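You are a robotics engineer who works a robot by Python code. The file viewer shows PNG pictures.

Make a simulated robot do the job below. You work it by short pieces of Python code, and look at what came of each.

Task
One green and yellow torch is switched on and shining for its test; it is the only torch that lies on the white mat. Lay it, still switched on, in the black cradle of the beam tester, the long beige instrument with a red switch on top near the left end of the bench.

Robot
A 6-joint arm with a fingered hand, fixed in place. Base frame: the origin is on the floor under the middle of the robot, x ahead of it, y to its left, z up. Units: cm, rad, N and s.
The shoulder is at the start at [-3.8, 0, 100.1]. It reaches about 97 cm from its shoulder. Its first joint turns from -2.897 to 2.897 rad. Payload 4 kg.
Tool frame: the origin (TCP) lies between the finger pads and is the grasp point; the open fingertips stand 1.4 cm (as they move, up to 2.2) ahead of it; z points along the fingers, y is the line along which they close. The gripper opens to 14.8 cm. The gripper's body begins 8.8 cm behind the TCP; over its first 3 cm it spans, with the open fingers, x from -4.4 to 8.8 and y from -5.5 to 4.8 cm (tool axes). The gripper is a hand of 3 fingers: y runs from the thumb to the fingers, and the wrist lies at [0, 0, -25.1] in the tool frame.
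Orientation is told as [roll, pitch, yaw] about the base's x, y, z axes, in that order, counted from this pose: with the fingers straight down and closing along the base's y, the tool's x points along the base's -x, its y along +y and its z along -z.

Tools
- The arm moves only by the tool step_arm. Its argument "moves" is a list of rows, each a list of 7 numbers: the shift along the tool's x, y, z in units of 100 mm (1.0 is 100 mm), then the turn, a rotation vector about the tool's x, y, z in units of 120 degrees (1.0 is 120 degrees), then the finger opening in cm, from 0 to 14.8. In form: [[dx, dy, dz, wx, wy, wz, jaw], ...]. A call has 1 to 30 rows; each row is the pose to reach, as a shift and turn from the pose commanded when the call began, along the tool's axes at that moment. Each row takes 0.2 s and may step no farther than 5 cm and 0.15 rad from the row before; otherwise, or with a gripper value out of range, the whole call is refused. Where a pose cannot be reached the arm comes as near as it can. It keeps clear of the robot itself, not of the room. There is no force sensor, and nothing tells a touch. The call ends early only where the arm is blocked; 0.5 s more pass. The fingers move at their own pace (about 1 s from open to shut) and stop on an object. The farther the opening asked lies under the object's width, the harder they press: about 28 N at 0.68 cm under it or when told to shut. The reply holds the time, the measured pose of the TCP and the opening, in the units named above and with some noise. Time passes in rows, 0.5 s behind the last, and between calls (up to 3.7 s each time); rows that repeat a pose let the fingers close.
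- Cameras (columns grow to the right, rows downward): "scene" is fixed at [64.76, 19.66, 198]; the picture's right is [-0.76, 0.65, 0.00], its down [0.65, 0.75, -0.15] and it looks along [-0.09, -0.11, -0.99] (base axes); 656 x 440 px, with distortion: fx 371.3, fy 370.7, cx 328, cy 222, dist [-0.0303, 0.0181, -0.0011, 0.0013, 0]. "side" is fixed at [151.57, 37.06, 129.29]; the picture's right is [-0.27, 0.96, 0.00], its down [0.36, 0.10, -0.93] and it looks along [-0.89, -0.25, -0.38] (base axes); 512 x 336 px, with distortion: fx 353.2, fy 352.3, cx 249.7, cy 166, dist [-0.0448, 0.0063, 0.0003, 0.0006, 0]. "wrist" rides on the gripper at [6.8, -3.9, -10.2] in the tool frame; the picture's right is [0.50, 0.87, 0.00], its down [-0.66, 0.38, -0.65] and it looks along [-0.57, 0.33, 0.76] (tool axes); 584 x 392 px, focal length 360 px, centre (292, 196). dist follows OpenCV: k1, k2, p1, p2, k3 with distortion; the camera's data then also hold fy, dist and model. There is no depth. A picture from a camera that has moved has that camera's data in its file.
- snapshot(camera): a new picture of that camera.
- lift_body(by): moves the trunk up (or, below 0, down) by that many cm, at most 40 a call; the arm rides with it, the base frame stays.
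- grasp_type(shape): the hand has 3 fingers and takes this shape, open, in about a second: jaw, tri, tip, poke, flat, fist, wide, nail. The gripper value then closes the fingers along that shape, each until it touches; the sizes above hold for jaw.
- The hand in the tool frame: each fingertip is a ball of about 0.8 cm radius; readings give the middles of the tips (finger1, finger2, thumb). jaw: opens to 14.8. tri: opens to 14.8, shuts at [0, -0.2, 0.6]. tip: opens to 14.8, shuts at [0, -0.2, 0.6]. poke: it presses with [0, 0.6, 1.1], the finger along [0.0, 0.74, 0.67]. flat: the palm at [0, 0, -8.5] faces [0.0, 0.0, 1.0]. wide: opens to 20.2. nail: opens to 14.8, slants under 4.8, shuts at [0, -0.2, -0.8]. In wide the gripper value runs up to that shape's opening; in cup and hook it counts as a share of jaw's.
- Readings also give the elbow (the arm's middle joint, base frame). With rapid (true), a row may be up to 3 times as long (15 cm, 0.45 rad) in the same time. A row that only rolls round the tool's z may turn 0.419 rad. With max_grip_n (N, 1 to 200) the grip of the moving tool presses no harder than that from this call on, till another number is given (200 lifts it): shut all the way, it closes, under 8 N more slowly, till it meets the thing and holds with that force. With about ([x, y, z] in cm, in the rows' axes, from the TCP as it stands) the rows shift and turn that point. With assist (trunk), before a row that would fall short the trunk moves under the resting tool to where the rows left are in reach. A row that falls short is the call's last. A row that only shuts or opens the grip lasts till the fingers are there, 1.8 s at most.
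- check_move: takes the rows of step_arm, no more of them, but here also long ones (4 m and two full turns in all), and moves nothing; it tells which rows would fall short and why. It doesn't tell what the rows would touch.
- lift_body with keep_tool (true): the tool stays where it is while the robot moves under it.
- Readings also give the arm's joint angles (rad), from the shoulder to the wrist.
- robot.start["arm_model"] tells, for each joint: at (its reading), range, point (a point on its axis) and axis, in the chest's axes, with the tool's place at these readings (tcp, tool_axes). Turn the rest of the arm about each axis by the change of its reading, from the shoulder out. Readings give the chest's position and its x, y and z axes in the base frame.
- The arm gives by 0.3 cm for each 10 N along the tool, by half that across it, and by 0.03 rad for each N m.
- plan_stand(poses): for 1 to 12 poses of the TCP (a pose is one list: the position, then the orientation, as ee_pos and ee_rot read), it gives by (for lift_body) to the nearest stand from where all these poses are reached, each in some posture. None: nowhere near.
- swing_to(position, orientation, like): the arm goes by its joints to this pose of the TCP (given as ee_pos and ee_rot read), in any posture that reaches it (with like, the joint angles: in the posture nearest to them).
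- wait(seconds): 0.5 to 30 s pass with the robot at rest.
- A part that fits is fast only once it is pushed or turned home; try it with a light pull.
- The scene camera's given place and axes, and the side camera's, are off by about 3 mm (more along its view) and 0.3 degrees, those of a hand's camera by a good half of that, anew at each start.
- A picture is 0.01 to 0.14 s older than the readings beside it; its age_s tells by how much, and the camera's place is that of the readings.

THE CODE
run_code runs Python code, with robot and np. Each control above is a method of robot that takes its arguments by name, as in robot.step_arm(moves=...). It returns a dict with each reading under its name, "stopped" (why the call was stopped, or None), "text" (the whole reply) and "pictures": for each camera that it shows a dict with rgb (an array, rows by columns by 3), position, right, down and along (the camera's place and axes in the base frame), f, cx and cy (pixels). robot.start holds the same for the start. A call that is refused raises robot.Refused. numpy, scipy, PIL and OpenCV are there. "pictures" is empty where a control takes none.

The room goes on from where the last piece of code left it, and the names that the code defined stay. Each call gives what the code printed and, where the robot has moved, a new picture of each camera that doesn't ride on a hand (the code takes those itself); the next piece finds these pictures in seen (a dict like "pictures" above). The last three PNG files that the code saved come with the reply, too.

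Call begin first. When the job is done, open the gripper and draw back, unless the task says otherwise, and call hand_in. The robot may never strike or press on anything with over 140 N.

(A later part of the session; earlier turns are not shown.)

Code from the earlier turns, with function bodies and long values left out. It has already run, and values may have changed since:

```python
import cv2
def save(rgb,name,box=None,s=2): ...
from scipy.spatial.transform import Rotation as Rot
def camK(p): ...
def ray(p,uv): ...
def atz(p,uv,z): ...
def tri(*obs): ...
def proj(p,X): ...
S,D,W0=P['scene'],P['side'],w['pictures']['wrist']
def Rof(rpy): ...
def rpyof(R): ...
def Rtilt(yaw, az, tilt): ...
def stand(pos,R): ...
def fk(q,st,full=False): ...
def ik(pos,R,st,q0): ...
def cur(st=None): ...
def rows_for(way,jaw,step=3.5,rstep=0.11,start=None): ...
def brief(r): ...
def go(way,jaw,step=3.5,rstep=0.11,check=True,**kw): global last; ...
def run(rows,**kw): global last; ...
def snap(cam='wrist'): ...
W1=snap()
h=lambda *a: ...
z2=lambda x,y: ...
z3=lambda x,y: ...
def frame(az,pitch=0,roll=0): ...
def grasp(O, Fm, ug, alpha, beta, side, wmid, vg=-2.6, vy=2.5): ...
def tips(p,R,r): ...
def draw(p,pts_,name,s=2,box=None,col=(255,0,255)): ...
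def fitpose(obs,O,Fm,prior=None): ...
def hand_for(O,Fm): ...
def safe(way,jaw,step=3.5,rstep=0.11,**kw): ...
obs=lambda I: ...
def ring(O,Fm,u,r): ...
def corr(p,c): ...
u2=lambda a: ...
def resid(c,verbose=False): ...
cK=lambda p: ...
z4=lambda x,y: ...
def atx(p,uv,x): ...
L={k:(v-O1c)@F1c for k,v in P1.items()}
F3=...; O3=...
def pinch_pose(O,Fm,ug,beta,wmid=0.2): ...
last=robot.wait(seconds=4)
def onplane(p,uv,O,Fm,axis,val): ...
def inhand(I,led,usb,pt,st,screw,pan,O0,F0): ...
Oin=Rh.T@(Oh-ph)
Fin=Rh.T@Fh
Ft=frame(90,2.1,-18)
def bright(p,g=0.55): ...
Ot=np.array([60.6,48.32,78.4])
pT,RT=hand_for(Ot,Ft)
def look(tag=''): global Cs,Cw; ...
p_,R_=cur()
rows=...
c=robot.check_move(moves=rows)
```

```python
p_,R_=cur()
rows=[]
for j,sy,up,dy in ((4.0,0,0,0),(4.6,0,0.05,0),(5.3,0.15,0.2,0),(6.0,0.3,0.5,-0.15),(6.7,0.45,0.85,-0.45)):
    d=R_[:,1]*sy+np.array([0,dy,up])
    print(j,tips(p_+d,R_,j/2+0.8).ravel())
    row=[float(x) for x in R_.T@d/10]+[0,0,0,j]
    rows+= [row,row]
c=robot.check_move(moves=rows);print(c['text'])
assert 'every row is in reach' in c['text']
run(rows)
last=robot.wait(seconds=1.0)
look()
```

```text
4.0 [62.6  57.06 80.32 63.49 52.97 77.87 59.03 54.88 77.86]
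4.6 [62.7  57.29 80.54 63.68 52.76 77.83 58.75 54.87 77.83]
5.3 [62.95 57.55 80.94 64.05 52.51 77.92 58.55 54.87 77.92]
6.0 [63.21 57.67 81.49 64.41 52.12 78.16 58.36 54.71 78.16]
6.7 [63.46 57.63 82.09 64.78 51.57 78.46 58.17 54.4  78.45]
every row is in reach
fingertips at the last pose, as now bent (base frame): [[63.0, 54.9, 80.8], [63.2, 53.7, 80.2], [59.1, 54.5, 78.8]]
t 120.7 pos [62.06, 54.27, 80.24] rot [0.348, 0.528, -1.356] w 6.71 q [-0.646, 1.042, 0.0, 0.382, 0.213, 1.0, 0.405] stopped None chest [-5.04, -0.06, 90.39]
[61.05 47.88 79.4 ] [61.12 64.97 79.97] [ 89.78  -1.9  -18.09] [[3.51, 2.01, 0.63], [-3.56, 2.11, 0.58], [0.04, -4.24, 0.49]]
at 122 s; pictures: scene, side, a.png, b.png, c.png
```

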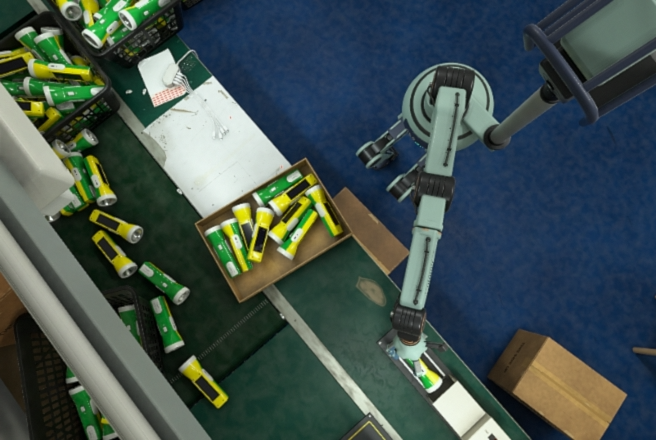

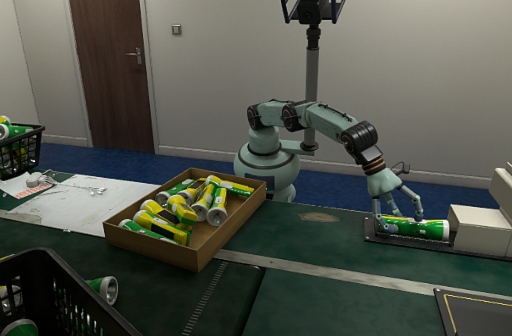

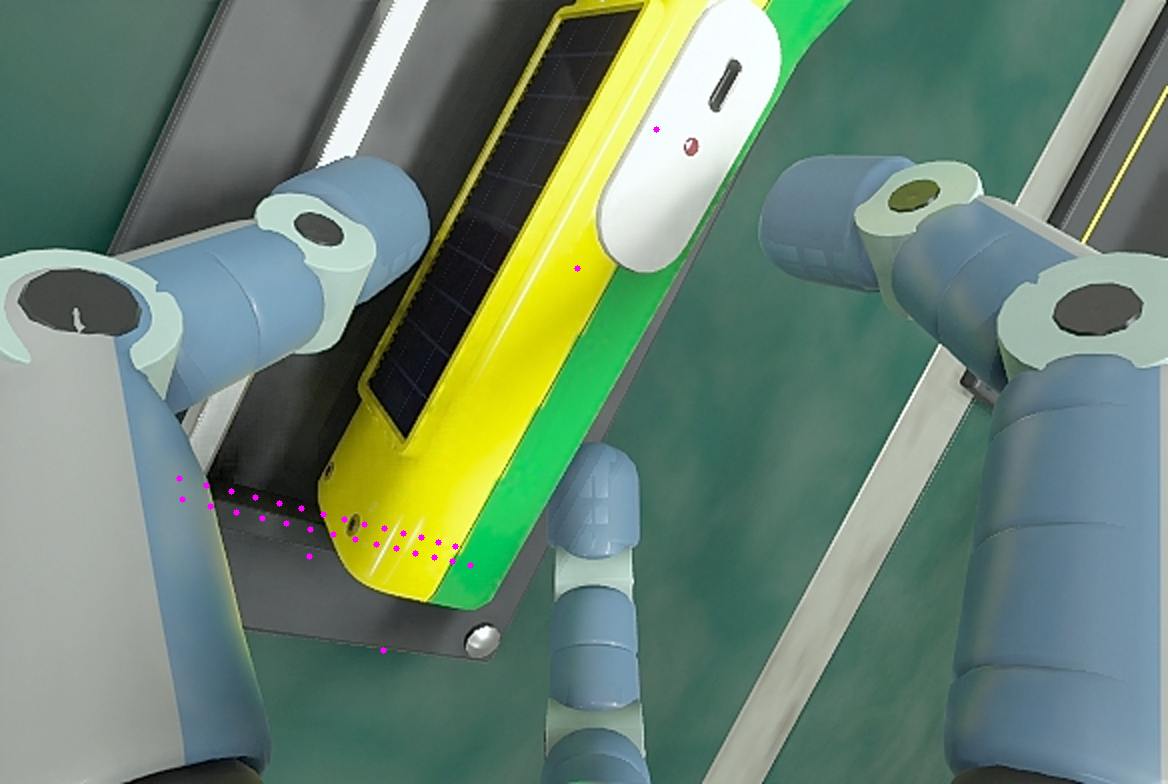

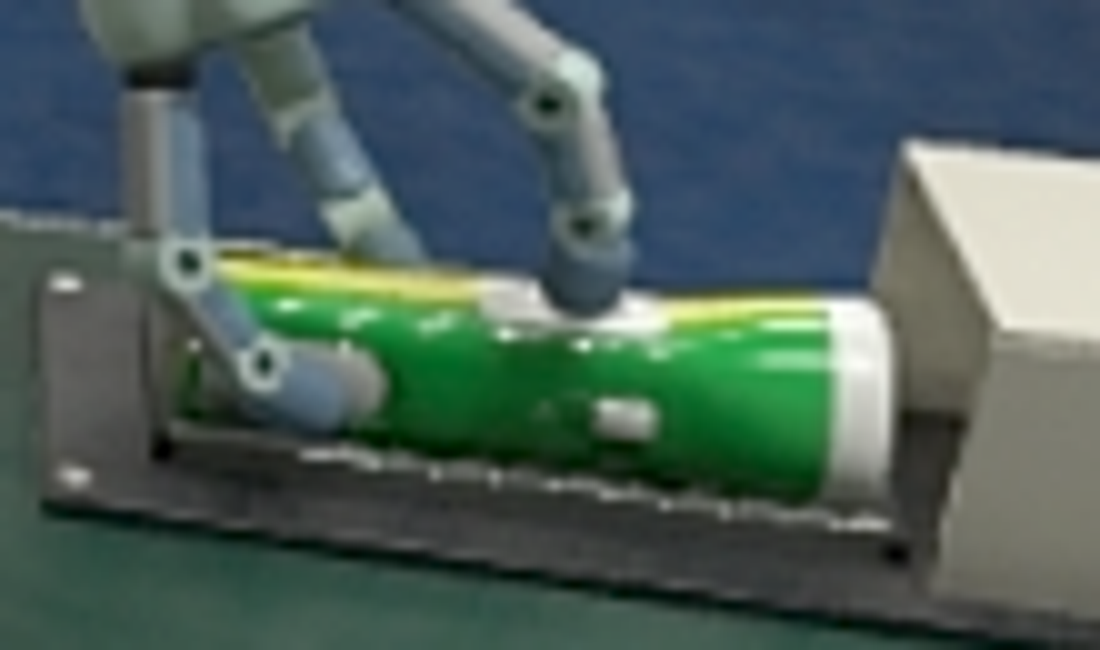

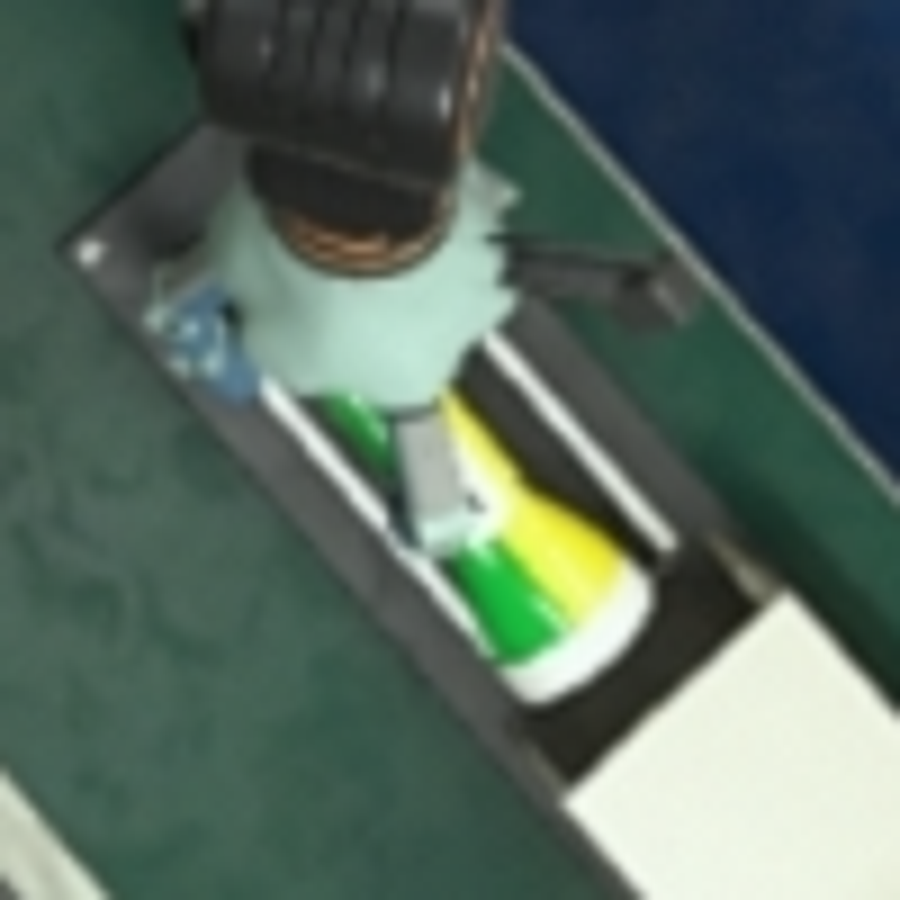

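```python
Or,Fr=inhand(Cw,(691,146),(725,85),(616,264),(428,601),(352,524),(404,451),Ot,frame(90,2.7,0))
p_,R_=cur();tp=p_+(R_@np.array(last['fingertips']).T).T;print((tp-Or)@Fr)
safe([(p_+[0,-1.2,2.0],R_),(p_+[0,-2.6,4.5],R_),(p_+[-2,-5,9],R_)],6.7,step=0.8)
safe([([56,44,93],Rtilt(-40,45,20))],14.8,rstep=0.12)
safe([([55.5,43,91],Rtilt(65,42,12))],14.8,rstep=0.13)
E1=snap();save(E1['rgb'],'a.png')
save(bright(snap('side'),0.7)['rgb'],'b.png',box=(360,190,470,255),s=10)
save(snap('scene')['rgb'],'c.png',box=(370,315,470,415),s=9)
```

```text
O [61.52 48.36 78.38] az,pitch,roll 87.9 2.5 -4.8 res [-0.4 -0.3  0.1 -0.3 -0.4  0.6 -0.6  0.7 -0.5 -1.   1.7  0.4]
[[ 9.48 -1.89  3.15]
 [ 3.4  -3.21 -0.2 ]
 [ 5.93  3.62  0.28]]
t 124.9 pos [59.9, 49.16, 89.12] rot [0.348, 0.528, -1.356] w 6.72 q [-0.621, 0.716, 0.0, 0.77, 0.241, 0.948, 0.36] stopped None chest [-5.05, -0.06, 90.39]
t 127.0 pos [56.29, 44.14, 93.14] rot [0.346, -0.029, -0.696] w 14.78 q [-0.703, 0.651, 0.0, 0.702, -0.113, 1.26, -0.201] stopped None chest [-5.03, -0.05, 90.39]
t 130.4 pos [55.35, 42.86, 90.93] rot [-0.085, -0.193, 1.141] w 14.78 q [-0.707, 0.752, 0.0, 0.546, -0.145, 1.45, -2.025] stopped None chest [-5.04, -0.05, 90.39]
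at 130 s; pictures: scene, side, a.png, b.png, c.png
```

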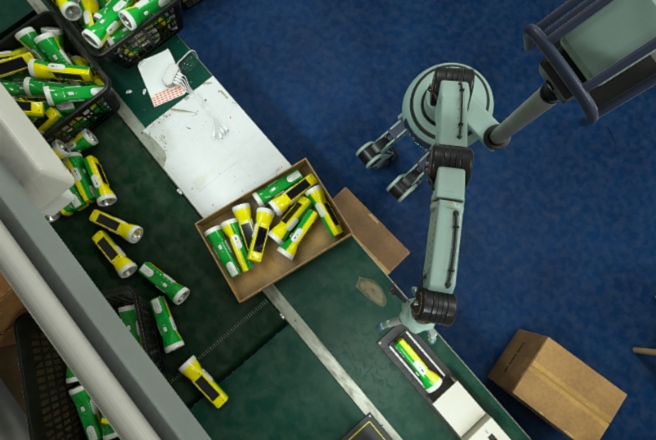

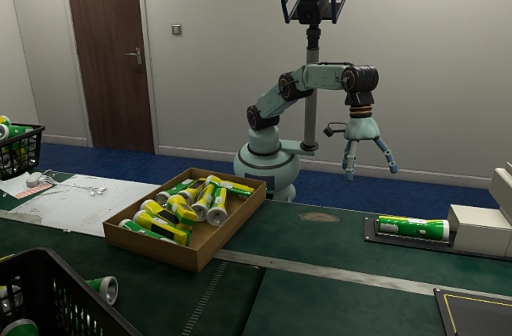

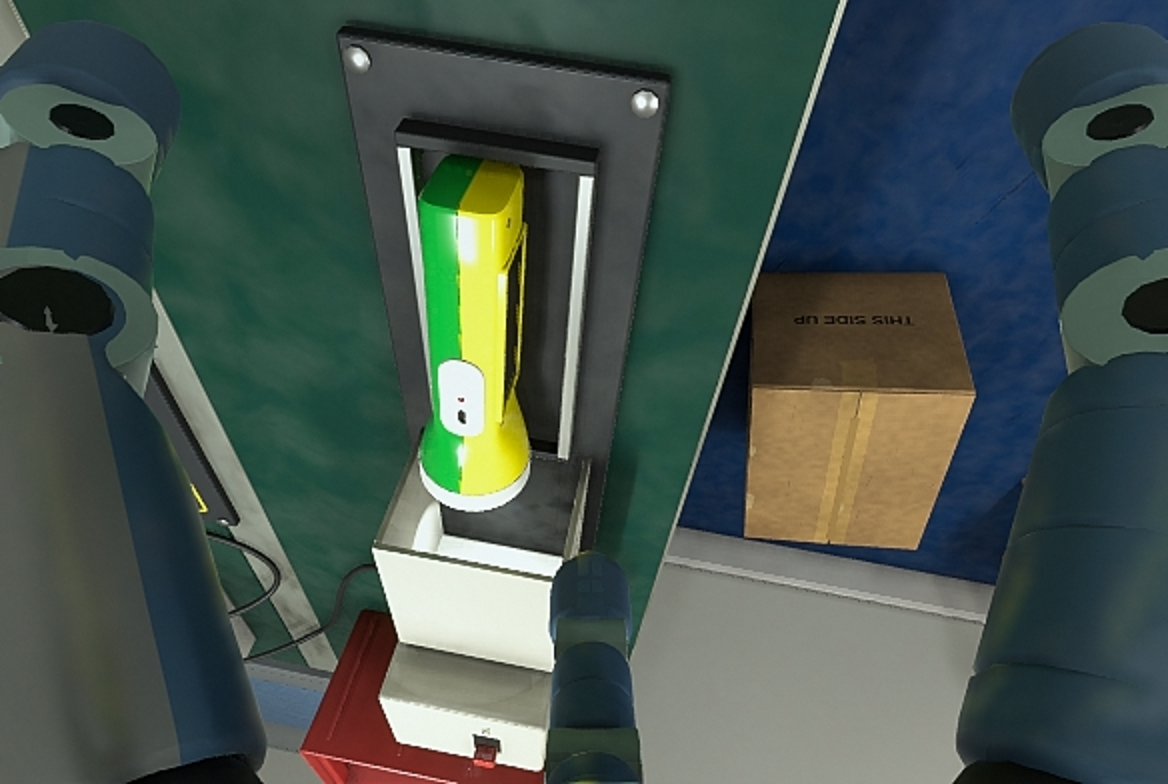

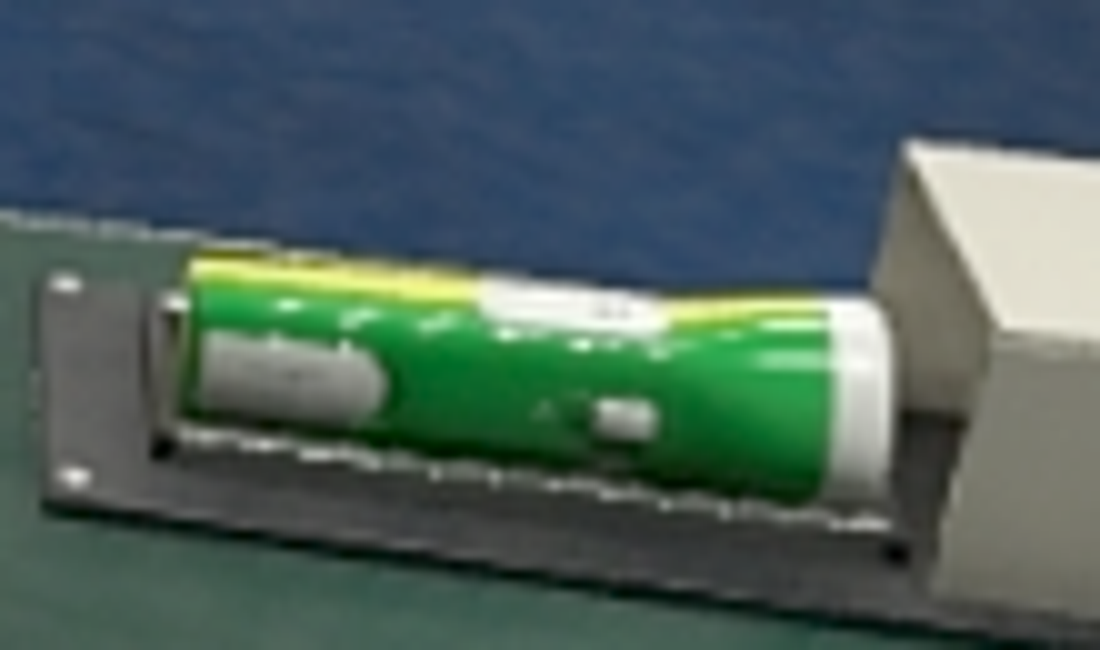

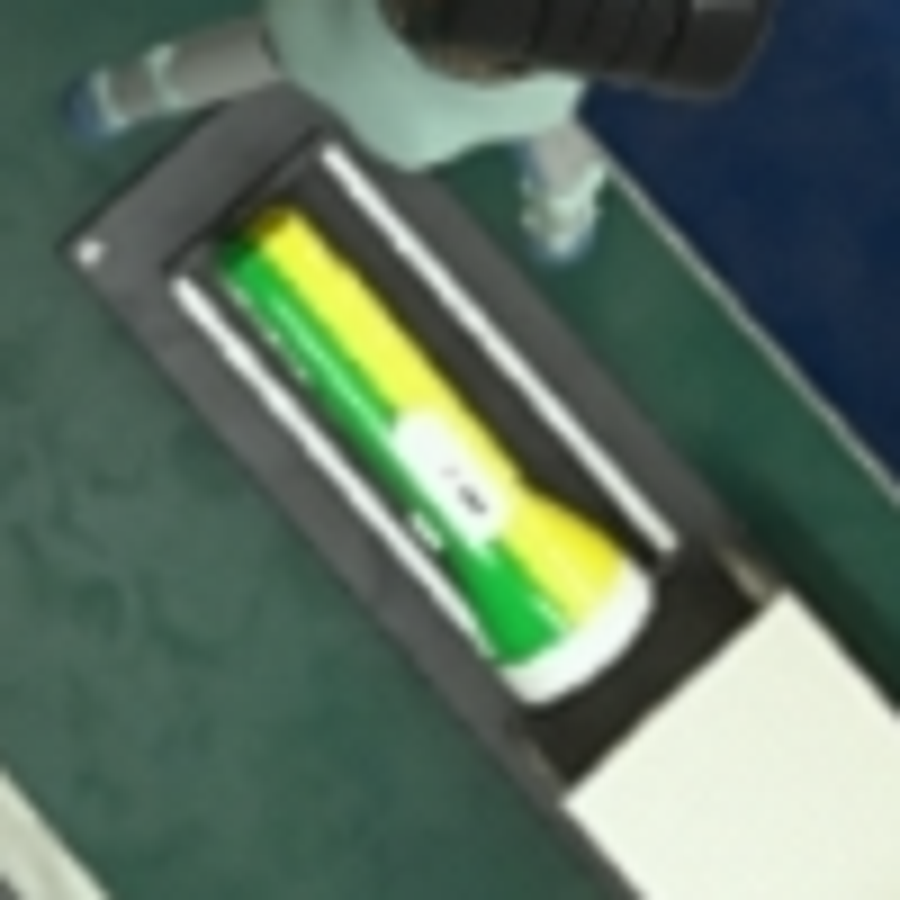

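```python
Oe,Fe=fitpose([(cK(E1),'led',h(461,400)),(cK(E1),'usb',h(461,416)),(cK(E1),'seam head',h(461,494)),(cK(E1),'seam tail',h(458,210)),(cK(E1),'npt',h(461,361)),
 (cK(Cw),'nled',h(691,146)),(cK(Cw),'nusb',h(725,85)),(cK(Cw),'npt',h(616,264)),(cK(Cw),'nst',h(428,601)),(cK(Cw),'nscrew',h(352,524))],Or,Fr)
print('tail',Oe,'head',Oe+Fe@[17.1,0,0],' on bench it was',O3,O3+F3@[17.1,0,0],'(floor 0.85 higher)')
safe([([50,33,100],Rtilt(30,30,6)),([45.5,21.7,104],Rof([0,0,0]))],14.8)
last=robot.wait(seconds=3)
Sn=snap('scene');Dn=snap('side')
save(np.hstack([S['rgb'][:, :420],Sn['rgb'][:, :420]]),'a.png',s=1.8)
df=np.abs(cv2.GaussianBlur(S['rgb'],(5,5),0).astype(int)-cv2.GaussianBlur(Sn['rgb'],(5,5),0).astype(int)).max(2)
save(np.clip(df*3,0,255).astype(np.uint8),'b.png',s=1.8)
save(np.hstack([W1['rgb'][220:300,200:300],E1['rgb'][312:392,200:300]]),'c.png',s=6)
```

```text
O [61.57 48.36 78.37] az,pitch,roll 88.3 2.6 -5.3 res [-1.7  0.6 -1.2  1.1 -1.7  0.4 -1.5  0.3 -1.3 -0.  -1.1 -0.7 -0.6 -0.9
 -0.9  0.6 -0.3  0.8 -0.1 -0.8]
tail [61.57 48.36 78.37] head [62.07 65.43 79.15]  on bench it was [60.23 21.23 77.33] [60.07 38.3  78.32] (floor 0.85 higher)
t 133.1 pos [45.6, 21.74, 104.3] rot [0.002, 0.002, 0.0] w 14.78 q [-0.527, 0.201, 0.0, 1.072, -0.117, 1.665, -1.065] stopped None chest [-5.03, -0.05, 90.39]
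at 136 s; pictures: scene, side, a.png, b.png, c.png
```

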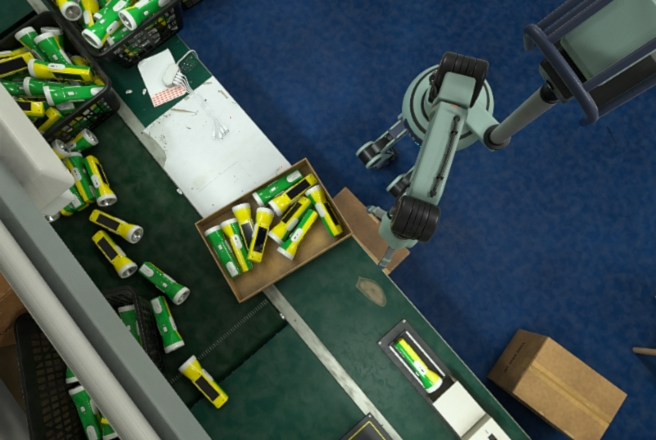

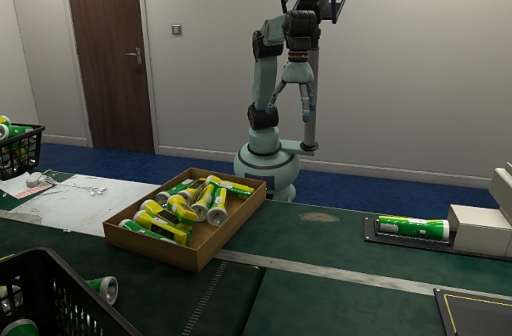

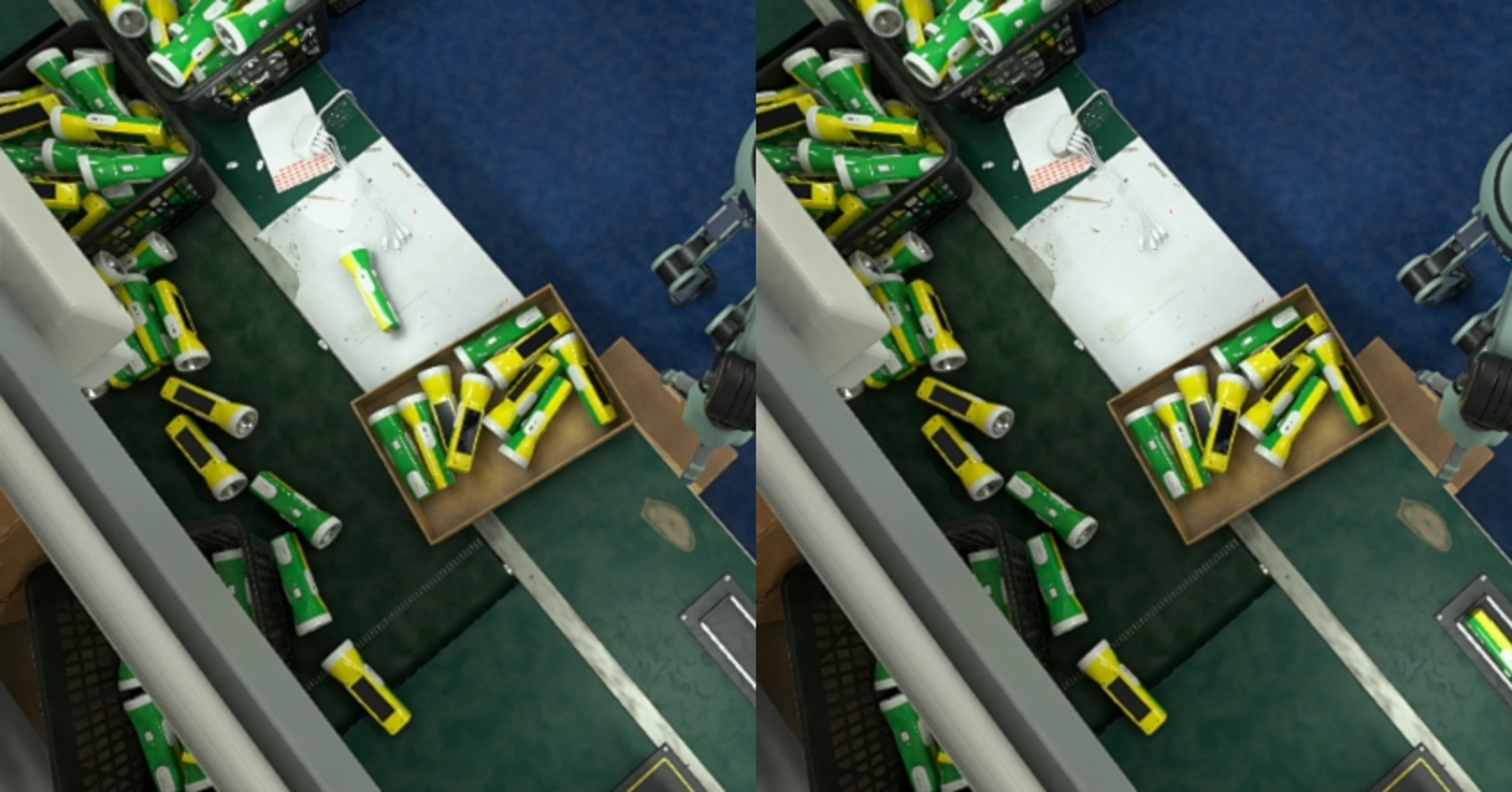

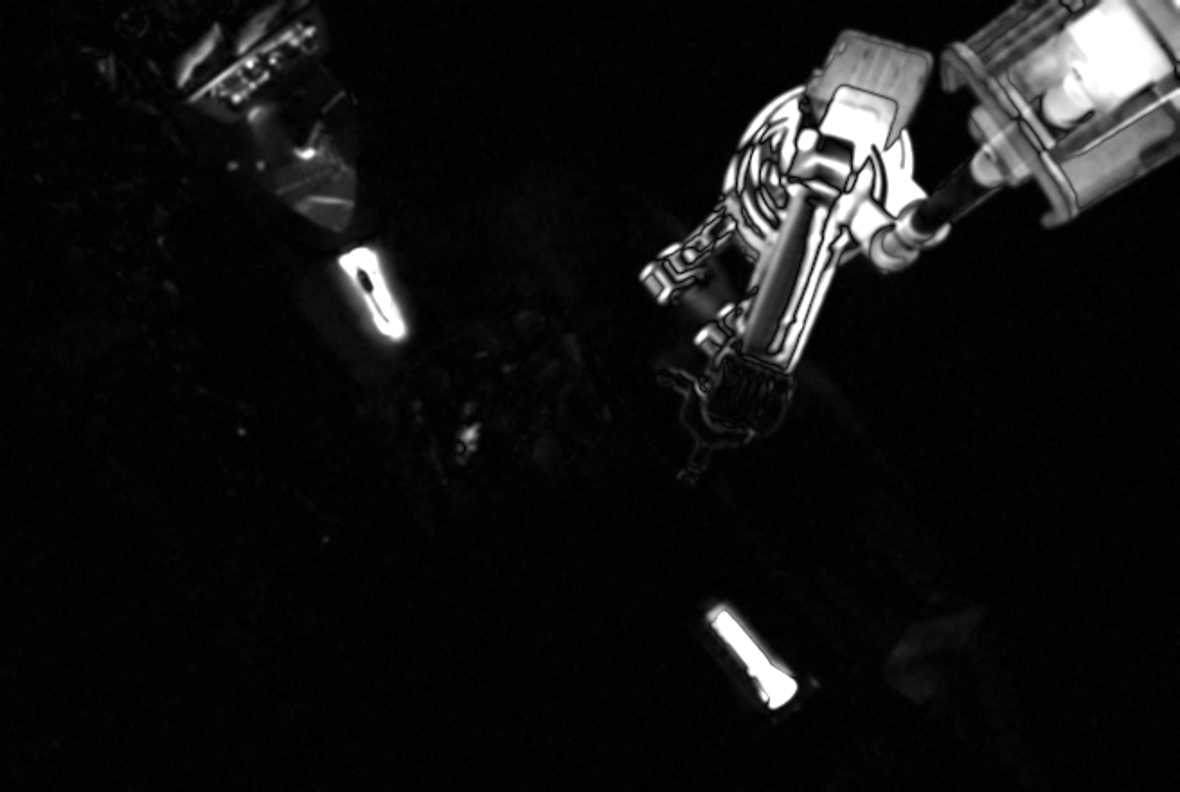

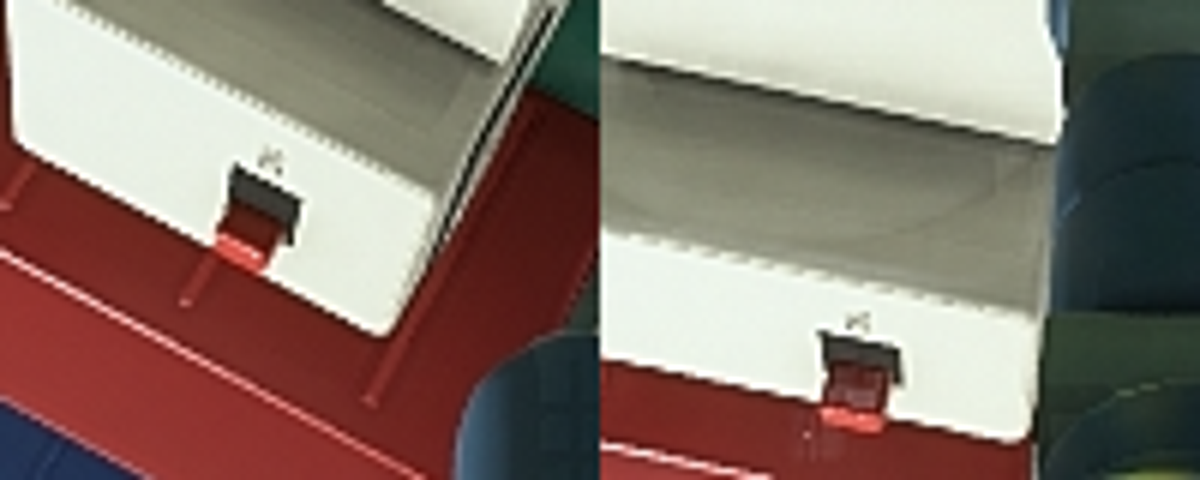

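Request:
hand_in()

```text
Handed in.
```

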